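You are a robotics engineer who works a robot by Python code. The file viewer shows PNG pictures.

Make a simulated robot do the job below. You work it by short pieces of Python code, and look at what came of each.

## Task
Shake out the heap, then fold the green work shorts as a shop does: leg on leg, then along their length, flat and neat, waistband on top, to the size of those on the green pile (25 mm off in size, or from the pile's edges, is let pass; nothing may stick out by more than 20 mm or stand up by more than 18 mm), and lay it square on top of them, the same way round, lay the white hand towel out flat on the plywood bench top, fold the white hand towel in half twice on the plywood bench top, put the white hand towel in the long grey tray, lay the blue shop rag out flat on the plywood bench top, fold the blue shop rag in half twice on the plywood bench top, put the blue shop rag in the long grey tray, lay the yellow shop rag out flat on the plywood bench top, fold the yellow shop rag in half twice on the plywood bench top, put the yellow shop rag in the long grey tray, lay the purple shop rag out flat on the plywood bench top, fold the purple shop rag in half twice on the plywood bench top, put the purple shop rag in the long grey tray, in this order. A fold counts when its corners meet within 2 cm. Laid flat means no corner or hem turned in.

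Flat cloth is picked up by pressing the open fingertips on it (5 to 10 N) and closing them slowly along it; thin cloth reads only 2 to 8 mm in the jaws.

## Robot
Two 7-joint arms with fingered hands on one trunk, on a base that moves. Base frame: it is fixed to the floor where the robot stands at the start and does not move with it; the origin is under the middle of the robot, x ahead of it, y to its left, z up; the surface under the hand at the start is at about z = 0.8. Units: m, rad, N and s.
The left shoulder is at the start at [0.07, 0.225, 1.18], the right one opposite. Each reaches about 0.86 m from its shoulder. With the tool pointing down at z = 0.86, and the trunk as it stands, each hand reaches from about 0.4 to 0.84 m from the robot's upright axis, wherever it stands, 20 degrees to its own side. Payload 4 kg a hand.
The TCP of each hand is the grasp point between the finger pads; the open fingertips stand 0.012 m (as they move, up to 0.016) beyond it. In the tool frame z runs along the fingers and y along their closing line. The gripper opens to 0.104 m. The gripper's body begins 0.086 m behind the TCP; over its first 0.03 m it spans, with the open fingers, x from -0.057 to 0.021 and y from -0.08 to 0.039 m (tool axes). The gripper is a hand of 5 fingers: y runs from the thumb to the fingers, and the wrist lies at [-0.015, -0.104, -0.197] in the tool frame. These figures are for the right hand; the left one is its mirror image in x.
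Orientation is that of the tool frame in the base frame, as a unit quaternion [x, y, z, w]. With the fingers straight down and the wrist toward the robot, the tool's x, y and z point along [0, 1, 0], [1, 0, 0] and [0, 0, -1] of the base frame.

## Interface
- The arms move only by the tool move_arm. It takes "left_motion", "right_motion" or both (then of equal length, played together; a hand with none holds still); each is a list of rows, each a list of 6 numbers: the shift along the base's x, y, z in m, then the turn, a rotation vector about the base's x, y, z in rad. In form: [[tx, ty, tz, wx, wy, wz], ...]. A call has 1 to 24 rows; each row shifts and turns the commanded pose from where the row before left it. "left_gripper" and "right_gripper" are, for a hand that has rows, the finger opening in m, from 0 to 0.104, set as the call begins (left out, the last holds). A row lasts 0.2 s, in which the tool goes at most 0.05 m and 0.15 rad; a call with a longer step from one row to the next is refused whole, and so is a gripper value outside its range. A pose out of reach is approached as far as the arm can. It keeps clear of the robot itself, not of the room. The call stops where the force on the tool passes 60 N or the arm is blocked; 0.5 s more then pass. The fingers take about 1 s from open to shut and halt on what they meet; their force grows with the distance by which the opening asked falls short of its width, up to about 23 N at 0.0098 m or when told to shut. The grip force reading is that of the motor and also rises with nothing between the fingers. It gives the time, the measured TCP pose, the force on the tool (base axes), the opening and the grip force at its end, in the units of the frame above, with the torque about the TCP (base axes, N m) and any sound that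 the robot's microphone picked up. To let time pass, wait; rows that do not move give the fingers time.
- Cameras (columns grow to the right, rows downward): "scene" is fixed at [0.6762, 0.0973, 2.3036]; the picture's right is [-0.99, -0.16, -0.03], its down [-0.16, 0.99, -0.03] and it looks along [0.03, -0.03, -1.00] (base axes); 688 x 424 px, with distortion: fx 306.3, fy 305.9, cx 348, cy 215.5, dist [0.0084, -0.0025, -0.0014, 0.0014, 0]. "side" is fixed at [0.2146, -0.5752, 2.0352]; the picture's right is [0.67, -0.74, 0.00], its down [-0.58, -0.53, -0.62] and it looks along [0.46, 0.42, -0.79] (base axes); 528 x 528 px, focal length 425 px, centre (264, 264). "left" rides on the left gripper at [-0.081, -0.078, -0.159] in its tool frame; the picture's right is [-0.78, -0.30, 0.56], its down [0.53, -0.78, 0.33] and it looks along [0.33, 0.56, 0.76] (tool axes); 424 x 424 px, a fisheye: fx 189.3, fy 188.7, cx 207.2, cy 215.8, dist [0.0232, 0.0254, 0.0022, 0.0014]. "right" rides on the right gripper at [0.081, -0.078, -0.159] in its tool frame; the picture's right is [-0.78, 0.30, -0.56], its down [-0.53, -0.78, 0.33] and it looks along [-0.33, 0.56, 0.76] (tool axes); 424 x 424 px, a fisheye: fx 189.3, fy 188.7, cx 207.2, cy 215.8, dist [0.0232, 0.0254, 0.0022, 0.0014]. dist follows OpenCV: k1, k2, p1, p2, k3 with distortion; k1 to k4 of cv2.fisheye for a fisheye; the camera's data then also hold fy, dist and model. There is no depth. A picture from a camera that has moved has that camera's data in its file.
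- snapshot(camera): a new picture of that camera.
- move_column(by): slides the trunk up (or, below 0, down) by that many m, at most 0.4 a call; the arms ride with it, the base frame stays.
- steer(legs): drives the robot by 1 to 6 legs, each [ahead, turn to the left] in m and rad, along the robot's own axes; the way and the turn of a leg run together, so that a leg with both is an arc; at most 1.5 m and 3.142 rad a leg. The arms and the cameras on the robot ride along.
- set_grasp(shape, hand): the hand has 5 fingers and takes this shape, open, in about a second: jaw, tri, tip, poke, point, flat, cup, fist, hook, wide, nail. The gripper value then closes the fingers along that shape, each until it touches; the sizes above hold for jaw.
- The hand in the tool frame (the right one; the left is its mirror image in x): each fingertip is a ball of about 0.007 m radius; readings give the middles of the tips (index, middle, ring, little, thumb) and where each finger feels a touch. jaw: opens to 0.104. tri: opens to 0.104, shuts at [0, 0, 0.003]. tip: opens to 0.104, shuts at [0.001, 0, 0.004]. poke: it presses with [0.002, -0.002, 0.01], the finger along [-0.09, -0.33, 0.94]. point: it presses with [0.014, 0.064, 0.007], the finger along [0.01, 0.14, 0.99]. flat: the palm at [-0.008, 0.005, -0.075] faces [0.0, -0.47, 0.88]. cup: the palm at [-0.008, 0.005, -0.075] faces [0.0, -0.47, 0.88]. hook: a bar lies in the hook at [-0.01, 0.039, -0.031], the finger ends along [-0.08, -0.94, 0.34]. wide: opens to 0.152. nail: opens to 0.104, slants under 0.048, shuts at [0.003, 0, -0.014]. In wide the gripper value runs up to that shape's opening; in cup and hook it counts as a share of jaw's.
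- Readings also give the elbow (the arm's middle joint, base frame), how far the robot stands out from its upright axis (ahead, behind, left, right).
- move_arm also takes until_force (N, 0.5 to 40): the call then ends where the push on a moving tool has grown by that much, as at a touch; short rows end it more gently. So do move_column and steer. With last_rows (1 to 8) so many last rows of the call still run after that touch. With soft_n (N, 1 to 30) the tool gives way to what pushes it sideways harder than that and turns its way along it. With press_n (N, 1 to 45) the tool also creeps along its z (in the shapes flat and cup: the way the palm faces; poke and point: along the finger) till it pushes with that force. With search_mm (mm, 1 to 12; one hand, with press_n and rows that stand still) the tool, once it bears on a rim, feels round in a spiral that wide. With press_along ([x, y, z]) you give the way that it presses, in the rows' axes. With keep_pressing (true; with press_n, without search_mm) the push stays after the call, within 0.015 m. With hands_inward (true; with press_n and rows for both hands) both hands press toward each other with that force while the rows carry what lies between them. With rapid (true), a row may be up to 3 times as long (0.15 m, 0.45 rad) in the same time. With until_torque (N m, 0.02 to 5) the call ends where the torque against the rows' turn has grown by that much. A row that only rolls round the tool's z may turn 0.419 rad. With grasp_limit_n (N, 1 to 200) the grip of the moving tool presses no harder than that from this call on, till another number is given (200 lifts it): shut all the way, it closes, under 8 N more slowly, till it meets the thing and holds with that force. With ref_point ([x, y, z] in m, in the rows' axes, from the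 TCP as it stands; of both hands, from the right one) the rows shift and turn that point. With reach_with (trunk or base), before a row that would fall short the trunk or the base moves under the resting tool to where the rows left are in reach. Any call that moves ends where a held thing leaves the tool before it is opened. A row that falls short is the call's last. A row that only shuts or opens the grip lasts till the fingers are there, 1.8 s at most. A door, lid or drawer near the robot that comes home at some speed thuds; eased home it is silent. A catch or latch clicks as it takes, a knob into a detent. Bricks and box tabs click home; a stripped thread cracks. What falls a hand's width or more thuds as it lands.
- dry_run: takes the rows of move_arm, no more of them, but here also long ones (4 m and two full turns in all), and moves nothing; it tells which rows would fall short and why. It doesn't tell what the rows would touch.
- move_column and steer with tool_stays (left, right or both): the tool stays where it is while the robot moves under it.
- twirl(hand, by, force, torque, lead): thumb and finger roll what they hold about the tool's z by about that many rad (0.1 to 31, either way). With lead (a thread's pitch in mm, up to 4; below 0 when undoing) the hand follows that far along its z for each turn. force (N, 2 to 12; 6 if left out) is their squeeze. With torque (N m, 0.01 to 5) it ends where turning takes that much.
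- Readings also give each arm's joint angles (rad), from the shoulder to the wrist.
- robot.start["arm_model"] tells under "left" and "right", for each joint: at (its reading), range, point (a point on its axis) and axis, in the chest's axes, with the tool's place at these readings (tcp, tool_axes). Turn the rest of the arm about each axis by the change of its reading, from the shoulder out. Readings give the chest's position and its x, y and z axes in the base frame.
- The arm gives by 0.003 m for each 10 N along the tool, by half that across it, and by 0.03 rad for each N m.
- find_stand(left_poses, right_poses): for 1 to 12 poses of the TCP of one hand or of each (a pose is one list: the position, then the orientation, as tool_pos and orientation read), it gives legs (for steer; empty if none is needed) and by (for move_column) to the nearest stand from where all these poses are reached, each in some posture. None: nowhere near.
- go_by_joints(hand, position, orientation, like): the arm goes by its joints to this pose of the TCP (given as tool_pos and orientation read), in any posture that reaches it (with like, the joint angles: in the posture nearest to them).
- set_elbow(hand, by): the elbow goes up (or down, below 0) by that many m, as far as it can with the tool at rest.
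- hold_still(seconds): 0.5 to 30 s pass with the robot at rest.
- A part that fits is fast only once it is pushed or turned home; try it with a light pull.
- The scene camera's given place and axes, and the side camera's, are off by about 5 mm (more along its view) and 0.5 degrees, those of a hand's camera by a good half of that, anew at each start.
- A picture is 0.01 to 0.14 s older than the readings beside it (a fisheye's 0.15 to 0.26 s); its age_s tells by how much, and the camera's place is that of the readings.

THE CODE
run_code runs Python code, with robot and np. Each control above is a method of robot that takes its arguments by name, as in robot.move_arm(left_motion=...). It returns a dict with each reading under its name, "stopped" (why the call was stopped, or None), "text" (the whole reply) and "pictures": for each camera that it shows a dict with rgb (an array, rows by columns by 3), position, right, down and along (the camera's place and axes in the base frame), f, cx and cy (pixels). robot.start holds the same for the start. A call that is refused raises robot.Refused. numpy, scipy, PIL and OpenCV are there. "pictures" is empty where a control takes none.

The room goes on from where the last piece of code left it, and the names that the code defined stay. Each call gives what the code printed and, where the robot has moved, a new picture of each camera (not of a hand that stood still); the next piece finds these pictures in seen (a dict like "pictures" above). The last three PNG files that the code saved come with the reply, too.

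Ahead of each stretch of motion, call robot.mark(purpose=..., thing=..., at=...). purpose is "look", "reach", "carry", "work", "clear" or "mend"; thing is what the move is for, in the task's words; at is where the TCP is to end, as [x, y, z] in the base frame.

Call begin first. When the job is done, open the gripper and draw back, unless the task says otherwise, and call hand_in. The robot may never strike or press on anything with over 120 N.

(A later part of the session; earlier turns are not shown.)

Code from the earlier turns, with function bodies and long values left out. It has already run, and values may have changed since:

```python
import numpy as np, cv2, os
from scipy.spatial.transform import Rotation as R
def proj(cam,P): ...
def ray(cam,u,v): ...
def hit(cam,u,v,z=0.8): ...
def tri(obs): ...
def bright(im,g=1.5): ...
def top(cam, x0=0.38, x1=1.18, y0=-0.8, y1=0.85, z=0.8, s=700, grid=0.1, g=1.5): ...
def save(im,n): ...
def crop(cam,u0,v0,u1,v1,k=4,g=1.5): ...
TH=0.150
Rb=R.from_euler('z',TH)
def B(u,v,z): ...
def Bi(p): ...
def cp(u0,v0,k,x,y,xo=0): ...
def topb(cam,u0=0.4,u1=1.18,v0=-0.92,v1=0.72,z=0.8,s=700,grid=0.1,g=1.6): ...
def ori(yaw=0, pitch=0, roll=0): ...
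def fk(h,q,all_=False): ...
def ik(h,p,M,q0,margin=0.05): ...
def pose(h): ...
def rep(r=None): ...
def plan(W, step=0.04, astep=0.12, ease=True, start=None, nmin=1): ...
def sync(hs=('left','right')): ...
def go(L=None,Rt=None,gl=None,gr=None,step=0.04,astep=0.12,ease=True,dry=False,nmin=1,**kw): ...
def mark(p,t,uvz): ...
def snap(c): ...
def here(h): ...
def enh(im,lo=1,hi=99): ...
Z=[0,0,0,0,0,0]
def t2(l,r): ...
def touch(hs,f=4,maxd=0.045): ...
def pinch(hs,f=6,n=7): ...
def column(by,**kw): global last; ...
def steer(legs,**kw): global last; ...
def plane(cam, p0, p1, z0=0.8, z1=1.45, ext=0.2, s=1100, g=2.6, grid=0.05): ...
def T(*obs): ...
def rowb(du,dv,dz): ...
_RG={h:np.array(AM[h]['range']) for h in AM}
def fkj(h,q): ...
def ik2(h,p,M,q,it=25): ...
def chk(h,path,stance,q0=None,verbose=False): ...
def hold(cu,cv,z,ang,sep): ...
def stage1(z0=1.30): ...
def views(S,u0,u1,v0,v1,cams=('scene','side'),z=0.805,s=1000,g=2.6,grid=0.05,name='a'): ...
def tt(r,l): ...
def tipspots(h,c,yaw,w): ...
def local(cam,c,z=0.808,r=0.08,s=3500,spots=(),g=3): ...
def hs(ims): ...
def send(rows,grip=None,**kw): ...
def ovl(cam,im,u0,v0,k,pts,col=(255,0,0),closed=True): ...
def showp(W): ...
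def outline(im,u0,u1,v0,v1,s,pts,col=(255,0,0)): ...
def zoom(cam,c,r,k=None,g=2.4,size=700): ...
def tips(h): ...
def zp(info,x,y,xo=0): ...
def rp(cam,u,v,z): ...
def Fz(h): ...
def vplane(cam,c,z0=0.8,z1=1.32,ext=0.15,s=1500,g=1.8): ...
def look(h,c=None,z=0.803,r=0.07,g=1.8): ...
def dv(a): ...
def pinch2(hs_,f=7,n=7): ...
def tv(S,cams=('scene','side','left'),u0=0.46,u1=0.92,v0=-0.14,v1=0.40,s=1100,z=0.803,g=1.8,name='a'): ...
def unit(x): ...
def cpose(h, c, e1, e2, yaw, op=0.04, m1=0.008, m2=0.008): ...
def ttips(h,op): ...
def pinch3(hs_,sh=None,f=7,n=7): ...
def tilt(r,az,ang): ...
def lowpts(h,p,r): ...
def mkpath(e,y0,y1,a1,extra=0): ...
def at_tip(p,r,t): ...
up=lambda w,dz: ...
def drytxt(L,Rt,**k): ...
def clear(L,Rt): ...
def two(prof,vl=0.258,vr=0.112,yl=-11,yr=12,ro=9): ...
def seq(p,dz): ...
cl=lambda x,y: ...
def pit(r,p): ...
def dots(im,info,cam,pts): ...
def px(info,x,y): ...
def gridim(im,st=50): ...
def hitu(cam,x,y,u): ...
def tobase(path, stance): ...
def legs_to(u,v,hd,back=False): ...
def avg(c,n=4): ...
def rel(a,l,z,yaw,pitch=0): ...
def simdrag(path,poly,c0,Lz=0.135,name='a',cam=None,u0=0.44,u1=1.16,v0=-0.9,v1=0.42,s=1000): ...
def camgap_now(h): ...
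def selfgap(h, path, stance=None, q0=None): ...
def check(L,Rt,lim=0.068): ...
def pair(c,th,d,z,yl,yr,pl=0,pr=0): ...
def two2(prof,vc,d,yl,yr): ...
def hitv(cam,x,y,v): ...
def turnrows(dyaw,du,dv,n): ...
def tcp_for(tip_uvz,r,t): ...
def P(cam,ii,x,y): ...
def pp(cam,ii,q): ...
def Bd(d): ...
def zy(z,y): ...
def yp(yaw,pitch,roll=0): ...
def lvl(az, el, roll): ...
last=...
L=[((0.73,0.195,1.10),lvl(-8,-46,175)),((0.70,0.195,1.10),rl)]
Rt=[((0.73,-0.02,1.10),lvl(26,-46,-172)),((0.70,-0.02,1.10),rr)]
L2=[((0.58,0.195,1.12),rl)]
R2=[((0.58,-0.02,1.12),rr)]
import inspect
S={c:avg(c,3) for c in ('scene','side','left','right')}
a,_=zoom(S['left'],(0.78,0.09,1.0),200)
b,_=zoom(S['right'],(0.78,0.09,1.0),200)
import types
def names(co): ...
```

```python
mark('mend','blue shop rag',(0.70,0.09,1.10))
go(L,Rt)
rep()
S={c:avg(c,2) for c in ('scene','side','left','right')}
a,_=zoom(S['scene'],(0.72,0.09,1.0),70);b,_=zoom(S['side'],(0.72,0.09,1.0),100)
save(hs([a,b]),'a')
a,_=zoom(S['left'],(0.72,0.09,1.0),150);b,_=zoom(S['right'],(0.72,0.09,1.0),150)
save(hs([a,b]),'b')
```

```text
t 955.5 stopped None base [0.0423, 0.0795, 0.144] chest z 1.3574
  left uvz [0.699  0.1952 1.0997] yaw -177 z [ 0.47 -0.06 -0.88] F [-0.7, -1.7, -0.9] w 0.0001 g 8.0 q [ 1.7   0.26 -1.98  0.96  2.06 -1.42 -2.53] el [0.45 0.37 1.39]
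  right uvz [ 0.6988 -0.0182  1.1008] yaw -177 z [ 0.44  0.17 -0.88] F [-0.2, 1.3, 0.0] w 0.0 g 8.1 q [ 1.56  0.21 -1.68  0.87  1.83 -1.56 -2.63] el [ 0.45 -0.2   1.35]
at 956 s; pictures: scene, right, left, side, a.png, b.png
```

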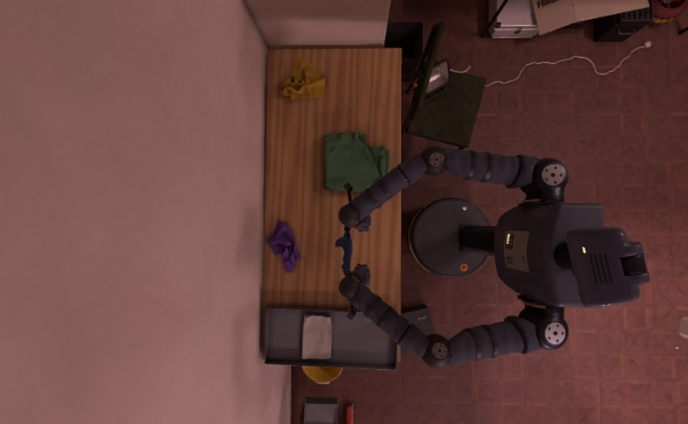

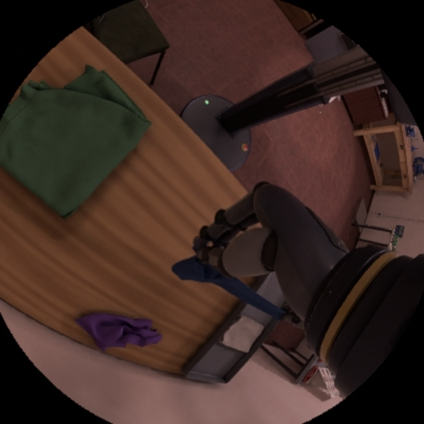

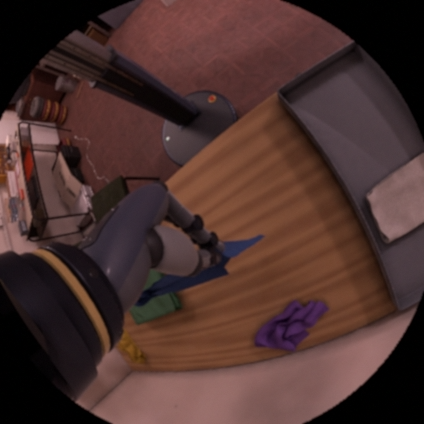

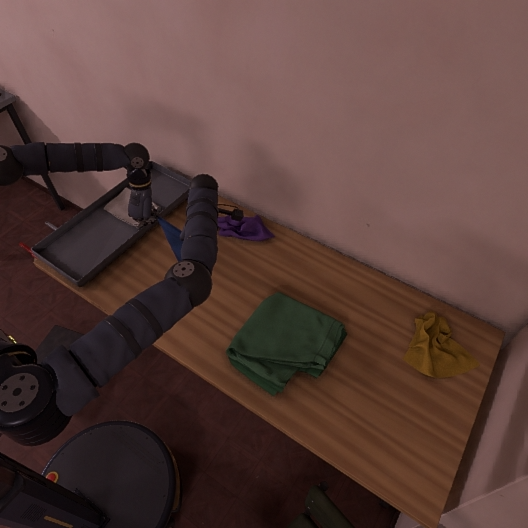

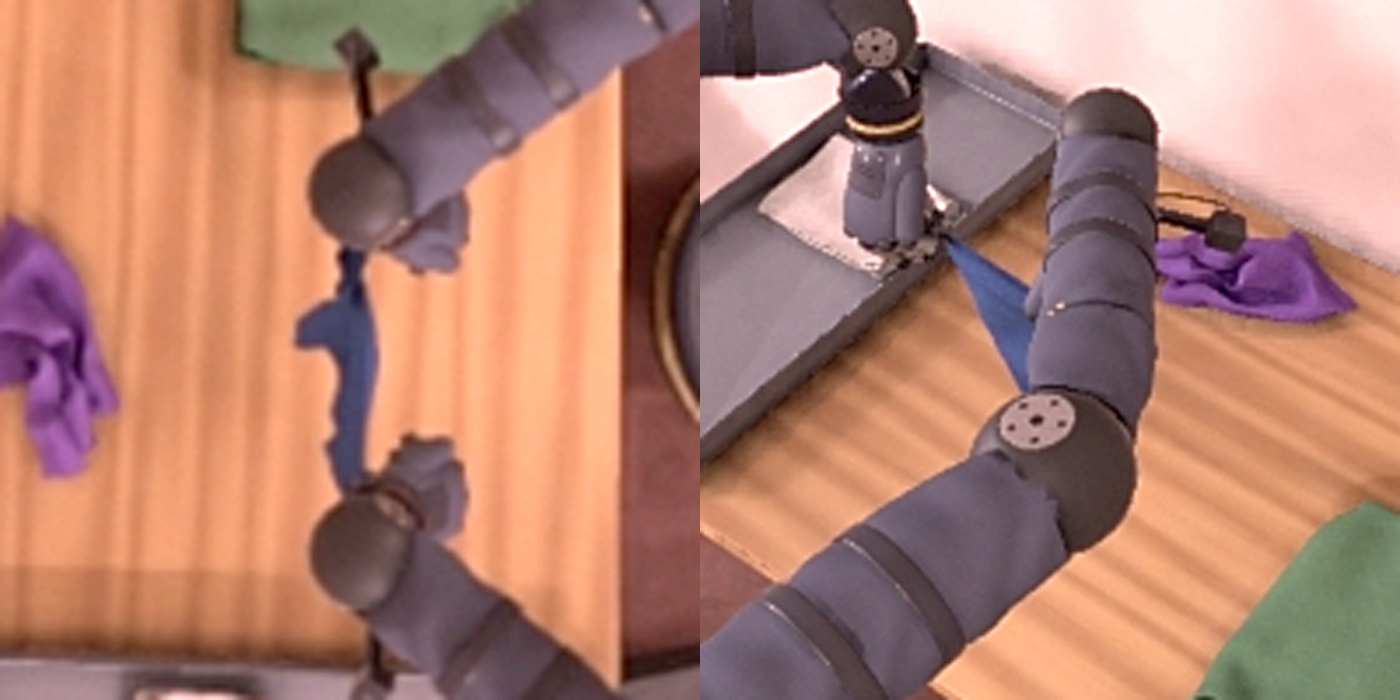

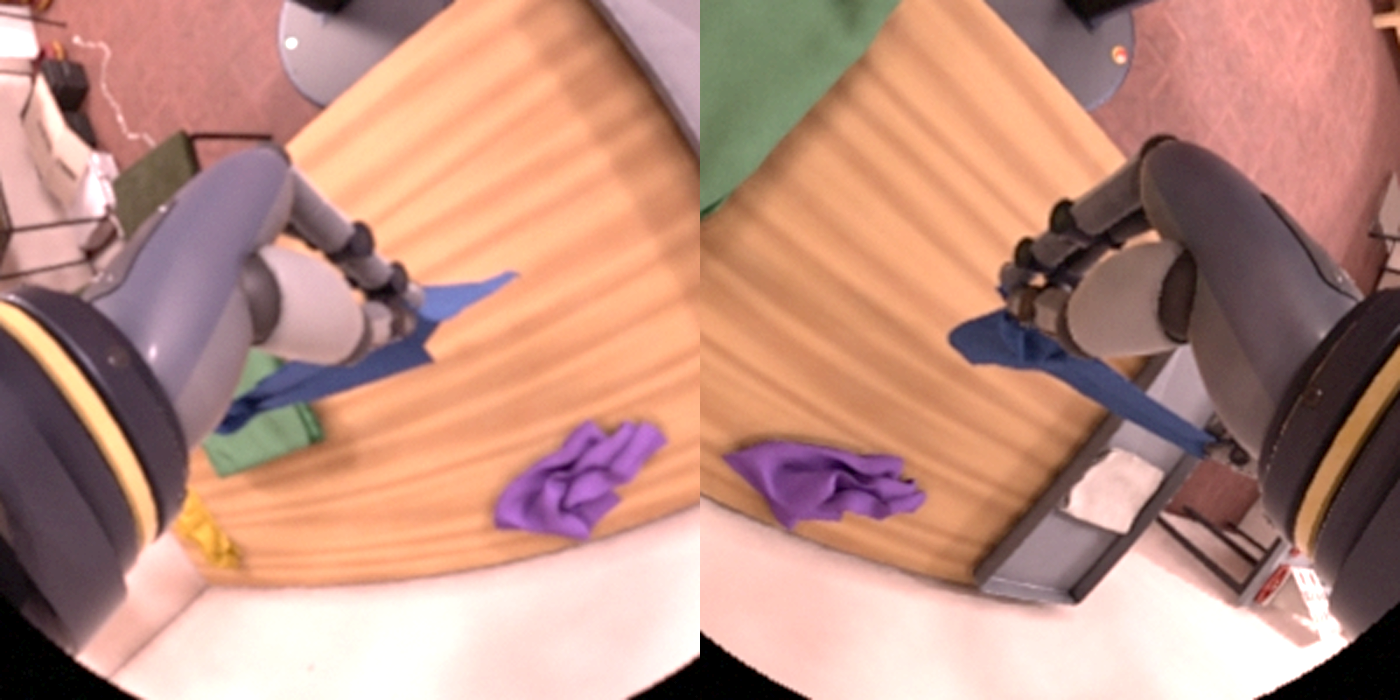

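```python
S={c:avg(c,6) for c in ('scene','side','left','right')}
a,ia=zoom(S['left'],(0.70,0.06,1.04),75,g=3.5);b,ib=zoom(S['right'],(0.70,0.04,1.06),75,g=3.5)
save(hs([a,b]),'a')
c,ic=zoom(S['scene'],(0.71,0.07,1.05),32,g=3.5);d,id_=zoom(S['side'],(0.70,0.12,1.0),50,g=3.5)
save(hs([c,d]),'b')
```

```text
at 956 s; pictures: a.png, b.png
```

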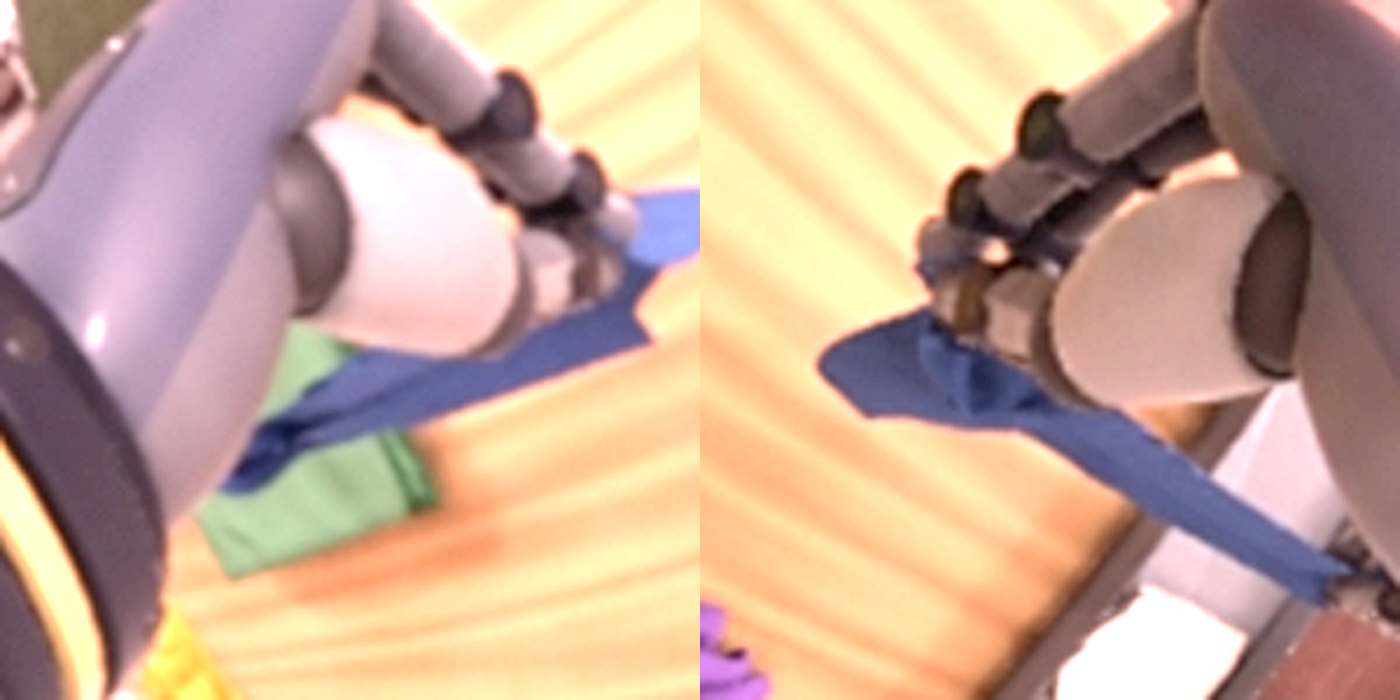

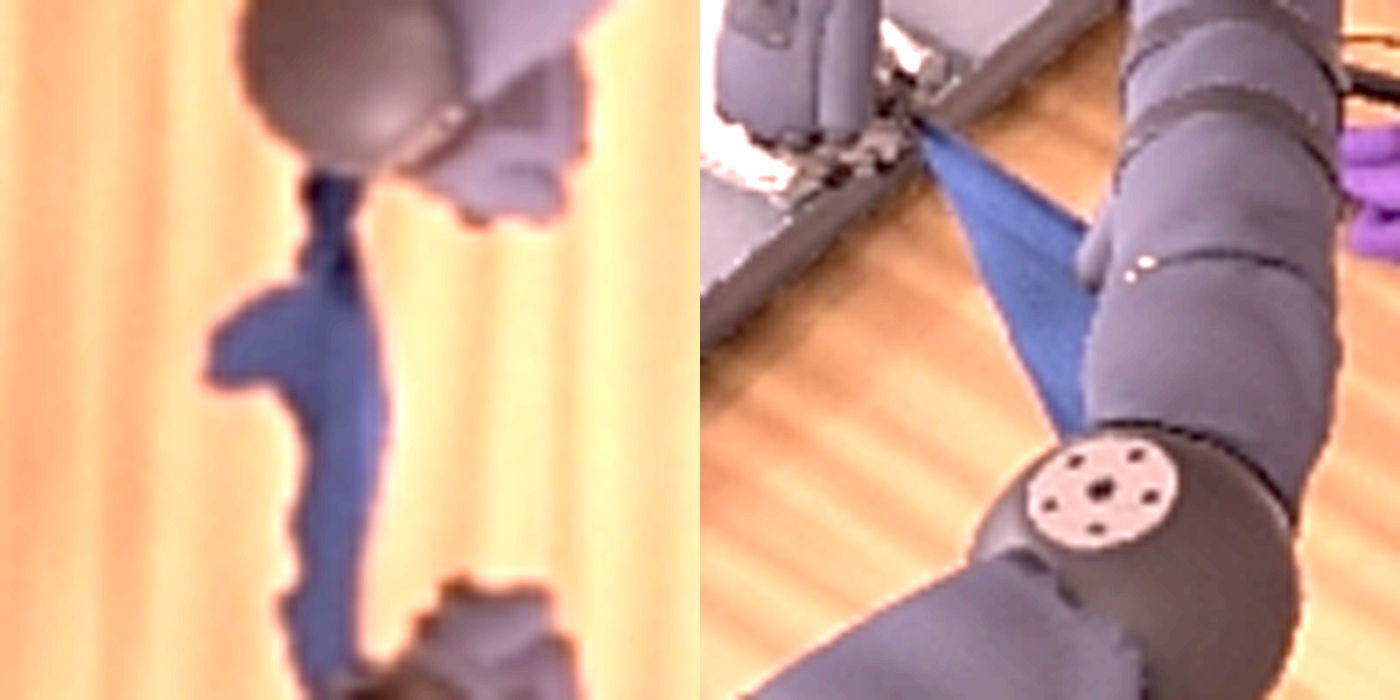

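```python
mark('mend','blue shop rag',(0.70,0.09,1.10))
# slacken 8 mm, then shake
rowsL=[rowb(0,-0.005,0),rowb(-0.11,0,0.02),Z,rowb(0.11,0,-0.02),Z,rowb(0,0.005,0)]
rowsR=[rowb(0,0.005,0),rowb(-0.11,0,0.02),Z,rowb(0.11,0,-0.02),Z,rowb(0,-0.005,0)]
send({'left':rowsL,'right':rowsR},rapid=True)
rep()
S={c:avg(c,3) for c in ('scene','side','left','right')}
a,ia=zoom(S['left'],(0.70,0.06,1.04),100,g=3.5);b,ib=zoom(S['right'],(0.70,0.04,1.06),100,g=3.5)
save(hs([a,b]),'a')
c,ic=zoom(S['scene'],(0.71,0.07,1.05),40,g=3.5);d,id_=zoom(S['side'],(0.70,0.12,1.0),60,g=3.5)
save(hs([c,d]),'b')
```

```text
t 959.1 stopped None base [0.0423, 0.0795, 0.144] chest z 1.3544
  left uvz [0.6958 0.1936 1.1002] yaw -177 z [ 0.47 -0.07 -0.88] F [-0.1, -1.0, 0.3] w 0.0001 g 8.2 q [ 1.72  0.27 -2.01  0.99  2.08 -1.4  -2.52] el [0.44 0.37 1.39]
  right uvz [ 0.7006 -0.0195  1.0997] yaw -177 z [ 0.44  0.16 -0.88] F [0.3, 1.6, 0.4] w 0.0 g 8.2 q [ 1.57  0.22 -1.7   0.89  1.84 -1.55 -2.62] el [ 0.45 -0.2   1.35]
at 960 s; pictures: scene, left, side, a.png, b.png
```

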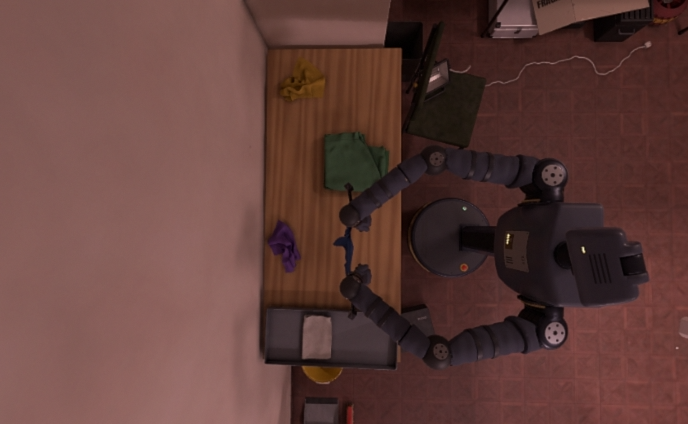

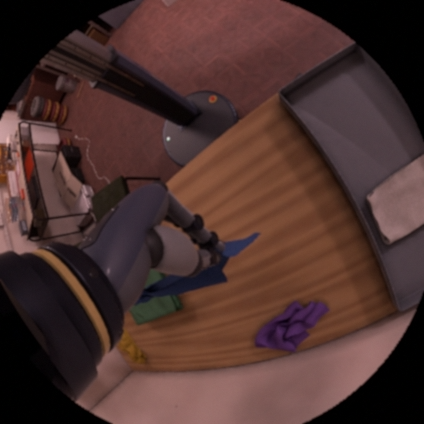

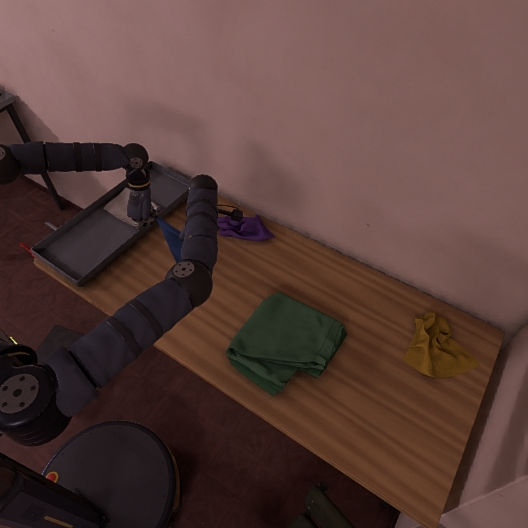

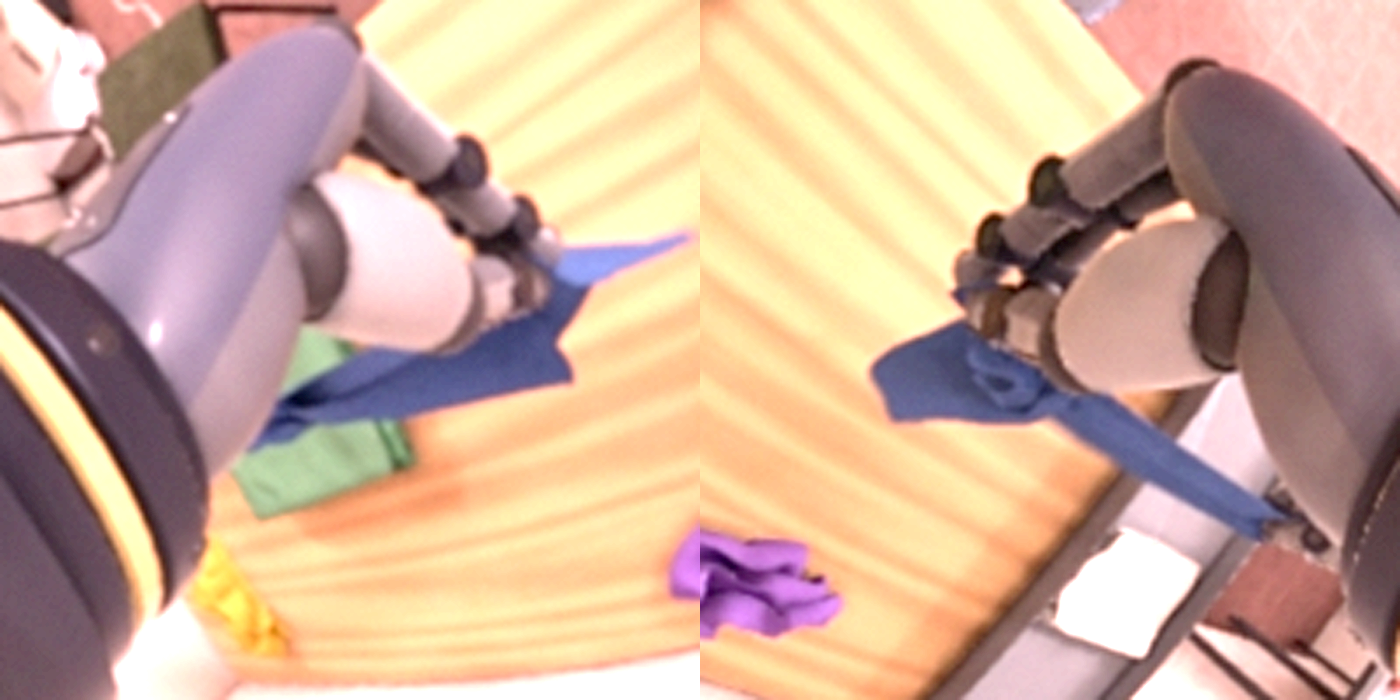

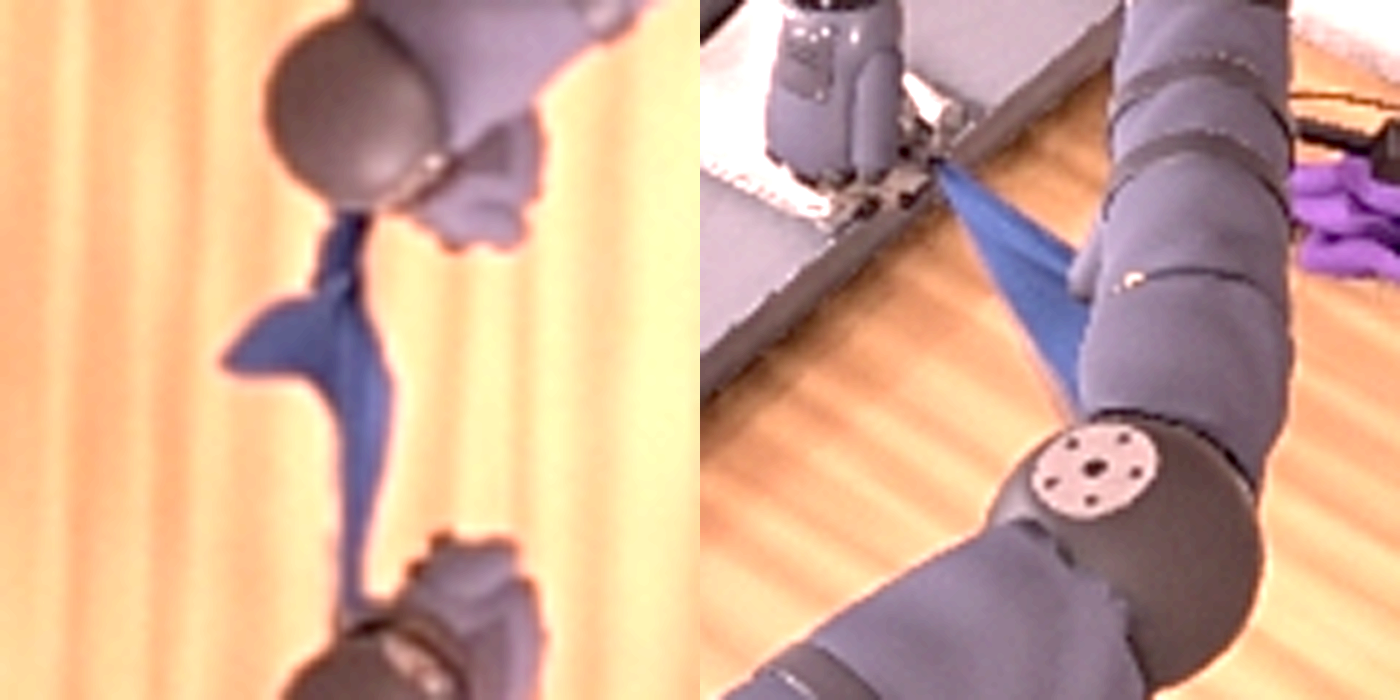

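```python
print('RL', T(P(S['scene'],ic,220,360),P(S['left'],ia,572,380)))
print('RL', T(P(S['scene'],ic,220,360),P(S['right'],ib,190,420)))
print('RL', T(P(S['left'],ia,572,380),P(S['right'],ib,190,420)))
print('RL', T(P(S['left'],ia,572,380),P(S['right'],ib,172,370)))
for z in (0.85,0.87,0.9):
    q=Bi(hit(S['left'],*px(ia,692,236),z));print(q.round(3),pp(S['side'],id_,q),pp(S['scene'],ic,q),pp(S['right'],ib,q))
```

```text
RL (array([0.7861, 0.0817, 0.9101]), array([0.0019, 0.0019]))
RL (array([0.7843, 0.0797, 0.9271]), array([0.0013, 0.0013]))
RL (array([0.7872, 0.0856, 0.9163]), array([0.0009, 0.0009]))
RL (array([0.7828, 0.0707, 0.8898]), array([0.0103, 0.0103]))
[0.751 0.18  0.85 ] [374. 418.] [288. 536.] [284. 399.]
[0.748 0.185 0.87 ] [359. 396.] [292. 551.] [303. 410.]
[0.744 0.193 0.9  ] [336. 364.] [297. 574.] [333. 427.]
at 960 s; pictures: none, as the robot has not moved
```

```python
print(_RG['right'].round(2).tolist())
pR=(0.72,-0.015,1.10)
path=[(pR,lvl(35,-50,-130)),(pR,lvl(45,-42,-80)),(pR,lvl(50,-40,-30)),(pR,lvl(50,-40,20)),(pR,lvl(50,-40,70)),(pR,lvl(45,-35,120)),(pR,lvl(35,-30,160)),(pR,lvl(30,-30,180))]
for cz in (1.354,1.25):
    print(chk('right',path,(0.054,0.072,-0.3,cz),verbose=True))
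```

```text
[[-1.15, 2.97], [-0.4, 2.57], [-2.57, 2.57], [0.03, 2.51], [-2.86, 2.86], [-2.01, 2.01], [-3.0, 3.0]]
    right [ 0.72 -0.02  1.1 ] e0.000/0.000 x0.59 m0.45 [ 1.43  0.38 -1.46  0.95  1.94 -1.35 -2.55] el [ 0.43 -0.26  1.31] wr [ 0.71 -0.11  1.3 ]
    right [ 0.72 -0.02  1.1 ] e0.000/0.000 x0.58 m0.69 [ 1.14  0.5  -1.09  0.99  2.17 -1.17 -2.32] el [ 0.4  -0.3   1.24] wr [ 0.69 -0.19  1.23]
    right [ 0.72 -0.02  1.1 ] e0.000/0.000 x0.55 m0.64 [ 0.81  0.53 -0.75  1.19  2.22 -0.83 -1.8 ] el [ 0.34 -0.31  1.16] wr [ 0.64 -0.21  1.16]
    right [ 0.72 -0.02  1.1 ] e0.000/0.000 x0.49 m0.78 [ 0.88  0.73 -1.2   1.54  2.08  0.09 -0.73] el [ 0.33 -0.36  1.2 ] wr [ 0.56 -0.17  1.15]
    right [ 0.72 -0.02  1.1 ] e0.022/0.022 x0.45 m0.04 [ 1.79  0.45 -2.53  1.7   2.82  0.83  0.26] el [ 0.42 -0.29  1.4 ] wr [ 0.53 -0.12  1.17]
    right [ 0.72 -0.02  1.1 ] e0.095/0.095 x0.47 m0.04 [ 1.79  0.49 -2.53  1.61  2.82  0.44  1.14] el [ 0.41 -0.3   1.4 ] wr [ 0.56 -0.15  1.18]
    right [ 0.72 -0.02  1.1 ] e0.041/0.103 x0.52 m0.04 [ 1.99  0.24 -2.53  1.38  2.15 -0.56  2.96] el [ 0.42 -0.22  1.47] wr [ 0.63 -0.08  1.29]
    right [ 0.72 -0.02  1.1 ] e0.038/0.039 x0.53 m0.04 [ 1.97  0.28 -2.53  1.34  2.5  -0.56  2.96] el [ 0.42 -0.24  1.46] wr [ 0.64 -0.1   1.29]
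e0.000/0.000 x0.59 m0.45 | e0.000/0.000 x0.58 m0.69 | e0.000/0.000 x0.55 m0.64 | e0.000/0.000 x0.49 m0.78 | e0.022/0.022 x0.45 m0.04 | e0.095/0.095 x0.47 m0.04 | e0.041/0.103 x0.52 m0.04 | e0.038/0.039 x0.53 m0.04
    right [ 0.72 -0.02  1.1 ] e0.000/0.000 x0.59 m0.52 [ 1.6   0.38 -1.44  0.95  2.   -1.49 -2.47] el [ 0.44 -0.26  1.26] wr [ 0.71 -0.11  1.3 ]
    right [ 0.72 -0.02  1.1 ] e0.000/0.000 x0.57 m0.66 [ 1.31  0.55 -1.11  1.09  2.2  -1.21 -2.13] el [ 0.41 -0.31  1.18] wr [ 0.69 -0.19  1.23]
    right [ 0.72 -0.02  1.1 ] e0.000/0.000 x0.53 m0.65 [ 0.99  0.63 -0.84  1.34  2.21 -0.77 -1.54] el [ 0.36 -0.34  1.11] wr [ 0.64 -0.21  1.16]
    right [ 0.72 -0.02  1.1 ] e0.000/0.000 x0.45 m0.55 [ 1.54  0.82 -1.85  1.7   2.31  0.3  -0.49] el [ 0.36 -0.38  1.24] wr [ 0.56 -0.17  1.15]
    right [ 0.72 -0.02  1.1 ] e0.040/0.040 x0.43 m0.04 [ 2.02  0.54 -2.53  1.8   2.82  0.69  0.27] el [ 0.39 -0.31  1.36] wr [ 0.54 -0.14  1.16]
    right [ 0.72 -0.02  1.1 ] e0.111/0.111 x0.47 m0.04 [ 2.03  0.53 -2.53  1.62  2.82  0.16  1.22] el [ 0.39 -0.31  1.36] wr [ 0.59 -0.16  1.18]
    right [ 0.72 -0.02  1.1 ] e0.030/0.115 x0.51 m0.04 [ 2.22  0.24 -2.53  1.45  2.25 -0.68  2.96] el [ 0.39 -0.22  1.43] wr [ 0.62 -0.07  1.29]
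    right [ 0.72 -0.02  1.1 ] e0.035/0.035 x0.52 m0.04 [ 2.18  0.28 -2.53  1.37  2.58 -0.72  2.96] el [ 0.39 -0.23  1.42] wr [ 0.64 -0.09  1.29]
e0.000/0.000 x0.59 m0.52 | e0.000/0.000 x0.57 m0.66 | e0.000/0.000 x0.53 m0.65 | e0.000/0.000 x0.45 m0.55 | e0.040/0.040 x0.43 m0.04 | e0.111/0.111 x0.47 m0.04 | e0.030/0.115 x0.51 m0.04 | e0.035/0.035 x0.52 m0.04
at 960 s; pictures: none, as the robot has not moved
```

```python
h='right'
q=np.array(last['right_joint angles'])
P0,N0,pts,J=fkj(h,q);q2=q.copy();q2[6]+=0.1;P1,N1,_,_=fkj(h,q2)
ax7=R.from_matrix(N0.T@N1).as_rotvec()/0.1;print('q7 axis in tool',ax7.round(3),'tcp shift/rad',(N0.T@(P1-P0)/0.1).round(3))
def sols(h,p,r,stance,n=150,seed=0):
    su,sv,hd,cz=stance;Rc=R.from_euler('z',TH+np.radians(hd));c=B(su,sv,cz)
    p1=Rc.inv().apply(B(*p)-c);M=(Rc.inv()*r).as_matrix();rng=np.random.default_rng(seed);out=[]
    for i in range(n):
        q0=rng.uniform(_RG[h][:,0]+0.1,_RG[h][:,1]-0.1);q,e,pts=ik2(h,p1,M,q0,it=50)
        if e<1e-3: out.append(np.r_[q,Bi(Rc.apply(pts[3])+c)])
    return np.array(out)
for p,r,cz in [((0.75,-0.02,1.08),lvl(25,-32,180),1.35),((0.55,-0.02,0.83),lvl(25,-42,180),1.3),((0.75,-0.02,1.08),lvl(25,-32,150),1.35),((0.55,-0.02,0.83),lvl(25,-42,150),1.3)]:
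    o=sols(h,p,r,(0.054,0.072,-0.3,cz));o=o[np.argsort(o[:,6])]
    print(p);print(o[::max(1,len(o)//12)].round(2))
```

```text
q7 axis in tool [0.    0.602 0.799] tcp shift/rad [ 0.034  0.013 -0.01 ]
(0.75, -0.02, 1.08)
[[ 0.96  0.23 -0.71  1.3   0.68 -1.58 -2.96  0.4  -0.22  1.18]
 [ 1.04  0.3  -0.89  1.3   0.82 -1.5  -2.88  0.4  -0.24  1.2 ]
 [ 1.26  0.41 -1.3   1.3   1.12 -1.29 -2.73  0.42 -0.27  1.26]
 [ 1.45  0.43 -1.62  1.3   1.33 -1.12 -2.66  0.43 -0.28  1.31]
 [ 0.83  0.02 -0.36  1.3  -2.81  1.7  -0.05  0.38 -0.15  1.14]
 [ 1.1   0.34 -1.    1.3  -2.23  1.44  0.31  0.41 -0.25  1.22]
 [ 1.2   0.39 -1.2   1.3  -2.09  1.34  0.38  0.42 -0.26  1.24]
 [ 1.35  0.43 -1.45  1.3  -1.93  1.21  0.45  0.42 -0.27  1.28]
 [ 1.54  0.42 -1.76  1.3  -1.72  1.04  0.5   0.43 -0.27  1.34]
 [ 1.6   0.41 -1.87  1.3  -1.64  0.97  0.5   0.43 -0.27  1.35]
 [ 0.8  -0.36  0.17  1.3  -0.25 -1.72  2.69  0.36 -0.04  1.15]
 [ 0.79 -0.35  0.16  1.3  -0.24 -1.72  2.7   0.36 -0.04  1.15]
 [ 0.79 -0.33  0.13  1.3  -0.21 -1.73  2.72  0.36 -0.05  1.14]
 [ 0.8  -0.11 -0.18  1.3   0.14 -1.74  2.96  0.37 -0.12  1.14]]
(0.55, -0.02, 0.83)
[[ 0.26  0.21 -0.6   1.7   0.29 -1.6  -2.96  0.22 -0.21  0.99]
 [ 0.49  0.44 -0.97  1.7   0.55 -1.47 -2.66  0.28 -0.28  1.04]
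 [ 0.95  0.56 -1.6   1.7   0.84 -1.17 -2.3   0.36 -0.31  1.13]
 [ 0.28  0.24 -0.63  1.7  -2.82  1.59  0.21  0.23 -0.22  0.99]
 [ 0.28  0.24 -0.63  1.7  -2.82  1.59  0.21  0.23 -0.22  0.99]
 [ 0.59  0.49 -1.12  1.7  -2.51  1.4   0.58  0.3  -0.29  1.06]
 [ 1.05  0.55 -1.72  1.7  -2.26  1.11  0.9   0.37 -0.31  1.15]
 [ 1.27  0.49 -2.03  1.7  -2.16  0.93  1.05  0.41 -0.29  1.2 ]
 [ 1.39  0.43 -2.19  1.7  -2.11  0.83  1.14  0.42 -0.28  1.23]
 [ 1.56  0.28 -2.46  1.7  -2.04  0.62  1.31  0.44 -0.23  1.28]
 [ 0.08 -0.36 -0.02  1.7  -0.28 -1.61  2.69  0.17 -0.04  0.99]
 [ 0.08 -0.36 -0.03  1.7  -0.28 -1.61  2.69  0.17 -0.04  0.99]
 [ 0.08 -0.34 -0.04  1.7  -0.26 -1.61  2.7   0.17 -0.04  0.99]
 [ 0.12 -0.1  -0.26  1.7  -0.03 -1.65  2.96  0.18 -0.12  0.98]]
(0.75, -0.02, 1.08)
[[ 1.2   0.37 -1.3   1.39  0.73 -1.43 -2.96  0.42 -0.26  1.24]
 [ 1.23  0.38 -1.34  1.39  0.75 -1.41 -2.94  0.42 -0.26  1.25]
 [ 1.93  0.11 -2.52  1.39  1.52 -0.7  -2.57  0.44 -0.18  1.45]
 [ 0.67 -0.34 -0.03  1.39  2.71  1.58 -0.75  0.33 -0.04  1.12]
 [ 0.9   0.19 -0.77  1.39 -2.82  1.61 -0.14  0.39 -0.2   1.16]
 [ 0.91  0.21 -0.8   1.39 -2.8   1.61 -0.12  0.39 -0.21  1.16]
 [ 1.35  0.39 -1.53  1.39 -2.26  1.32  0.29  0.43 -0.26  1.28]
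 [ 1.55  0.37 -1.83  1.39 -2.08  1.16  0.4   0.44 -0.26  1.34]
 [ 1.68  0.32 -2.05  1.39 -1.95  1.03  0.47  0.44 -0.24  1.38]
 [ 1.93  0.1  -2.53  1.39 -1.61  0.69  0.57  0.44 -0.18  1.45]
 [ 0.67 -0.36 -0.01  1.39 -0.45 -1.57  2.38  0.33 -0.04  1.12]
 [ 0.67 -0.35 -0.01  1.39 -0.44 -1.57  2.38  0.33 -0.04  1.12]
 [ 0.86  0.15 -0.69  1.39  0.25 -1.63  2.94  0.38 -0.19  1.15]]
(0.55, -0.02, 0.83)
[[ 0.45  0.37 -1.05  1.72  0.18 -1.59 -2.96  0.27 -0.26  1.02]
 [ 0.91  0.47 -1.64  1.72  0.52 -1.43 -2.54  0.36 -0.29  1.11]
 [-0.03 -0.36 -0.16  1.72  2.57  1.39 -0.73  0.13 -0.04  0.99]
 [-0.03 -0.32 -0.19  1.72  2.6   1.41 -0.7   0.13 -0.05  0.99]
 [ 0.06 -0.05 -0.44  1.72  2.81  1.54 -0.43  0.16 -0.13  0.97]
 [ 0.62  0.44 -1.27  1.72 -2.82  1.54  0.35  0.3  -0.28  1.05]
 [ 0.71  0.46 -1.39  1.72 -2.75  1.51  0.43  0.32 -0.28  1.07]
 [ 1.14  0.42 -1.94  1.72 -2.47  1.3   0.79  0.4  -0.27  1.16]
 [ 1.27  0.36 -2.12  1.72 -2.4   1.21  0.91  0.42 -0.26  1.2 ]
 [-0.03 -0.36 -0.16  1.72 -0.57 -1.39  2.4   0.13 -0.03  0.99]
 [-0.03 -0.36 -0.16  1.72 -0.57 -1.39  2.41  0.13 -0.03  0.99]
 [-0.03 -0.34 -0.18  1.72 -0.56 -1.4   2.42  0.13 -0.04  0.99]
 [ 0.14  0.08 -0.58  1.72 -0.2  -1.58  2.87  0.18 -0.17  0.98]
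 [ 0.19  0.15 -0.67  1.72 -0.12 -1.6   2.96  0.2  -0.19  0.98]]
at 960 s; pictures: none, as the robot has not moved
```

```python
A7=np.array([0,0.602,0.799])
def swing(r,a_new):
    a=r.apply(A7);b=Rb.apply(unit(np.array(a_new,float)));ax=np.cross(a,b);return R.from_rotvec(unit(ax)*np.arccos(np.clip(a@b,-1,1)))*r
def roll7(r,deg): return r*R.from_rotvec(A7*np.radians(deg))
def desc(r):
    M=(Rb.inv()*r).as_matrix();return 'x %s y %s z %s'%(M[:,0].round(2),M[:,1].round(2),M[:,2].round(2))
r0=pose('right')[1]
st=(0.054,0.072,-0.3,1.354)
for a_new in [(0.45,0.5,-0.74),(0.6,0.5,-0.62)]:
    r1=swing(r0,a_new);pR=(0.76,-0.015,1.11)
    path=[(pR,roll7(r1,d)) for d in (20,70,120,170,220,270,300,320)]
    print(a_new);chk('right',path,st,verbose=True);print(selfgap('right',path))
    for p,r in path[-3:]: print(desc(r))
print(desc(r0))
```

```text
(0.45, 0.5, -0.74)
    right [ 0.76 -0.02  1.11] e0.000/0.000 x0.52 m0.96 [ 1.41  0.56 -1.57  1.38  1.46 -0.73 -2.03] el [ 0.41 -0.31  1.31] wr [ 0.63 -0.1   1.27]
    right [ 0.76 -0.02  1.11] e0.000/0.000 x0.54 m0.89 [ 1.4   0.49 -1.47  1.26  1.49 -0.81 -1.24] el [ 0.42 -0.29  1.3 ] wr [ 0.66 -0.09  1.29]
    right [ 0.76 -0.02  1.11] e0.000/0.000 x0.57 m0.84 [ 1.38  0.44 -1.38  1.11  1.54 -0.86 -0.52] el [ 0.42 -0.28  1.3 ] wr [ 0.68 -0.11  1.3 ]
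    right [ 0.76 -0.02  1.11] e0.000/0.000 x0.58 m0.85 [ 1.34  0.45 -1.33  1.03  1.57 -0.88  0.23] el [ 0.42 -0.28  1.29] wr [ 0.7  -0.14  1.29]
    right [ 0.76 -0.02  1.11] e0.000/0.000 x0.57 m0.92 [ 1.28  0.52 -1.3   1.1   1.55 -0.86  1.1 ] el [ 0.41 -0.3   1.27] wr [ 0.68 -0.16  1.27]
    right [ 0.76 -0.02  1.11] e0.000/0.000 x0.54 m0.93 [ 1.22  0.58 -1.3   1.26  1.46 -0.83  2.07] el [ 0.39 -0.32  1.26] wr [ 0.65 -0.15  1.25]
    right [ 0.76 -0.02  1.11] e0.000/0.000 x0.53 m0.32 [ 1.18  0.6  -1.26  1.34  1.38 -0.85  2.68] el [ 0.39 -0.32  1.25] wr [ 0.64 -0.14  1.25]
    right [ 0.76 -0.02  1.11] e0.000/0.000 x0.52 m0.04 [ 0.91  0.45 -0.78  1.38  1.07 -1.12  2.96] el [ 0.37 -0.29  1.18] wr [ 0.63 -0.13  1.25]
[0.098, 0.1, 0.101, 0.106, 0.107, 0.107, 0.106, 0.106]
x [ 0.88 -0.09  0.47] y [ 0.41 -0.39 -0.83] z [ 0.25  0.92 -0.3 ]
x [ 0.85 -0.51  0.17] y [ 0.04 -0.26 -0.96] z [ 0.53  0.82 -0.2 ]
x [ 0.7  -0.72 -0.06] y [-0.18 -0.09 -0.98] z [ 0.7   0.69 -0.19]
(0.6, 0.5, -0.62)
    right [ 0.76 -0.02  1.11] e0.000/0.000 x0.49 m0.98 [ 1.35  0.61 -1.59  1.51  1.08 -0.55 -1.73] el [ 0.4  -0.33  1.29] wr [ 0.6  -0.1   1.24]
    right [ 0.76 -0.02  1.11] e0.000/0.000 x0.51 m0.95 [ 1.26  0.55 -1.35  1.43  1.12 -0.7  -1.03] el [ 0.4  -0.31  1.27] wr [ 0.62 -0.09  1.27]
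    right [ 0.76 -0.02  1.11] e0.000/0.000 x0.53 m0.91 [ 1.19  0.51 -1.17  1.32  1.17 -0.78 -0.36] el [ 0.4  -0.3   1.25] wr [ 0.65 -0.11  1.28]
    right [ 0.76 -0.02  1.11] e0.000/0.000 x0.54 m0.90 [ 1.1   0.49 -1.01  1.25  1.18 -0.83  0.35] el [ 0.39 -0.3   1.23] wr [ 0.66 -0.14  1.27]
    right [ 0.76 -0.02  1.11] e0.000/0.000 x0.54 m0.90 [ 0.98  0.5  -0.88  1.28  1.13 -0.86  1.15] el [ 0.38 -0.3   1.2 ] wr [ 0.65 -0.16  1.24]
    right [ 0.76 -0.02  1.11] e0.000/0.000 x0.52 m0.88 [ 0.83  0.47 -0.72  1.39  1.   -0.92  2.03] el [ 0.35 -0.29  1.16] wr [ 0.62 -0.15  1.22]
    right [ 0.76 -0.02  1.11] e0.000/0.000 x0.51 m0.48 [ 0.72  0.39 -0.56  1.45  0.87 -1.02  2.52] el [ 0.34 -0.27  1.13] wr [ 0.61 -0.14  1.22]
    right [ 0.76 -0.02  1.11] e0.000/0.000 x0.50 m0.22 [ 0.64  0.25 -0.38  1.49  0.73 -1.14  2.79] el [ 0.33 -0.23  1.11] wr [ 0.6  -0.13  1.22]
[0.098, 0.105, 0.105, 0.107, 0.107, 0.107, 0.107, 0.106]
x [ 0.77 -0.16  0.62] y [ 0.53 -0.38 -0.76] z [ 0.35  0.91 -0.21]
x [ 0.77 -0.56  0.29] y [ 0.2  -0.22 -0.95] z [ 0.6   0.8  -0.06]
x [ 0.66 -0.75  0.03] y [-0.   -0.04 -1.  ] z [ 0.75  0.66 -0.03]
x [ 0.12 -0.99 -0.12] y [-0.89 -0.05 -0.46] z [ 0.44  0.16 -0.88]
at 960 s; pictures: none, as the robot has not moved
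```

```python
r1=swing(r0,(0.45,0.5,-0.74))
Rt=[((0.73,-0.015,1.105),roll7(swing(r0,(0.2,0.3,-0.9)),20)),((0.76,-0.013,1.11),roll7(r1,70)),((0.76,-0.013,1.11),roll7(r1,125)),((0.76,-0.013,1.11),roll7(r1,180))]
L=[((0.73,0.195,1.10),lvl(-8,-52,172)),((0.76,0.195,1.10),lvl(-8,-42,175)),((0.76,0.195,1.10),lvl(-8,-42,175)),((0.76,0.195,1.10),lvl(-8,-42,175))]
if check(L,Rt):
    mark('mend','blue shop rag',(0.76,-0.013,1.11))
    go(L,Rt,astep=0.14)
    rep()
def four(c=(0.76,0.09,1.02),rh=110,rs=42,rd=62,g=3.2,n=3):
    global S,ia,ib,ic,id_
    S={k:avg(k,n) for k in ('scene','side','left','right')}
    a,ia=zoom(S['left'],c,rh,g=g);b,ib=zoom(S['right'],c,rh,g=g);save(hs([a,b]),'a')
    a,ic=zoom(S['scene'],c,rs,g=g);b,id_=zoom(S['side'],c,rd,g=g);save(hs([a,b]),'b')
four()
```

```text
every row is in reach | left cam/forearm [0.099, 0.101, 0.102, 0.102] | right cam/forearm [0.094, 0.093, 0.101, 0.107] | hands 0.108
t 967.4 stopped None base [0.0423, 0.0795, 0.144] chest z 1.3581
  left uvz [0.7623 0.1965 1.1002] yaw 179 z [ 0.73 -0.1  -0.67] F [-0.6, -0.7, -0.6] w 0.0001 g 7.8 q [ 1.72  0.29 -2.06  1.05  1.87 -1.08 -2.52] el [0.44 0.37 1.4 ]
  right uvz [ 0.7602 -0.0135  1.1099] yaw 14 z [-0.17  0.45 -0.88] F [-0.3, -0.2, -1.7] w 0.0 g 8.6 q [ 1.48  0.45 -1.66  1.    1.87 -0.73  0.34] el [ 0.42 -0.28  1.33]
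at 968 s; pictures: scene, right, left, side, a.png, b.png
```

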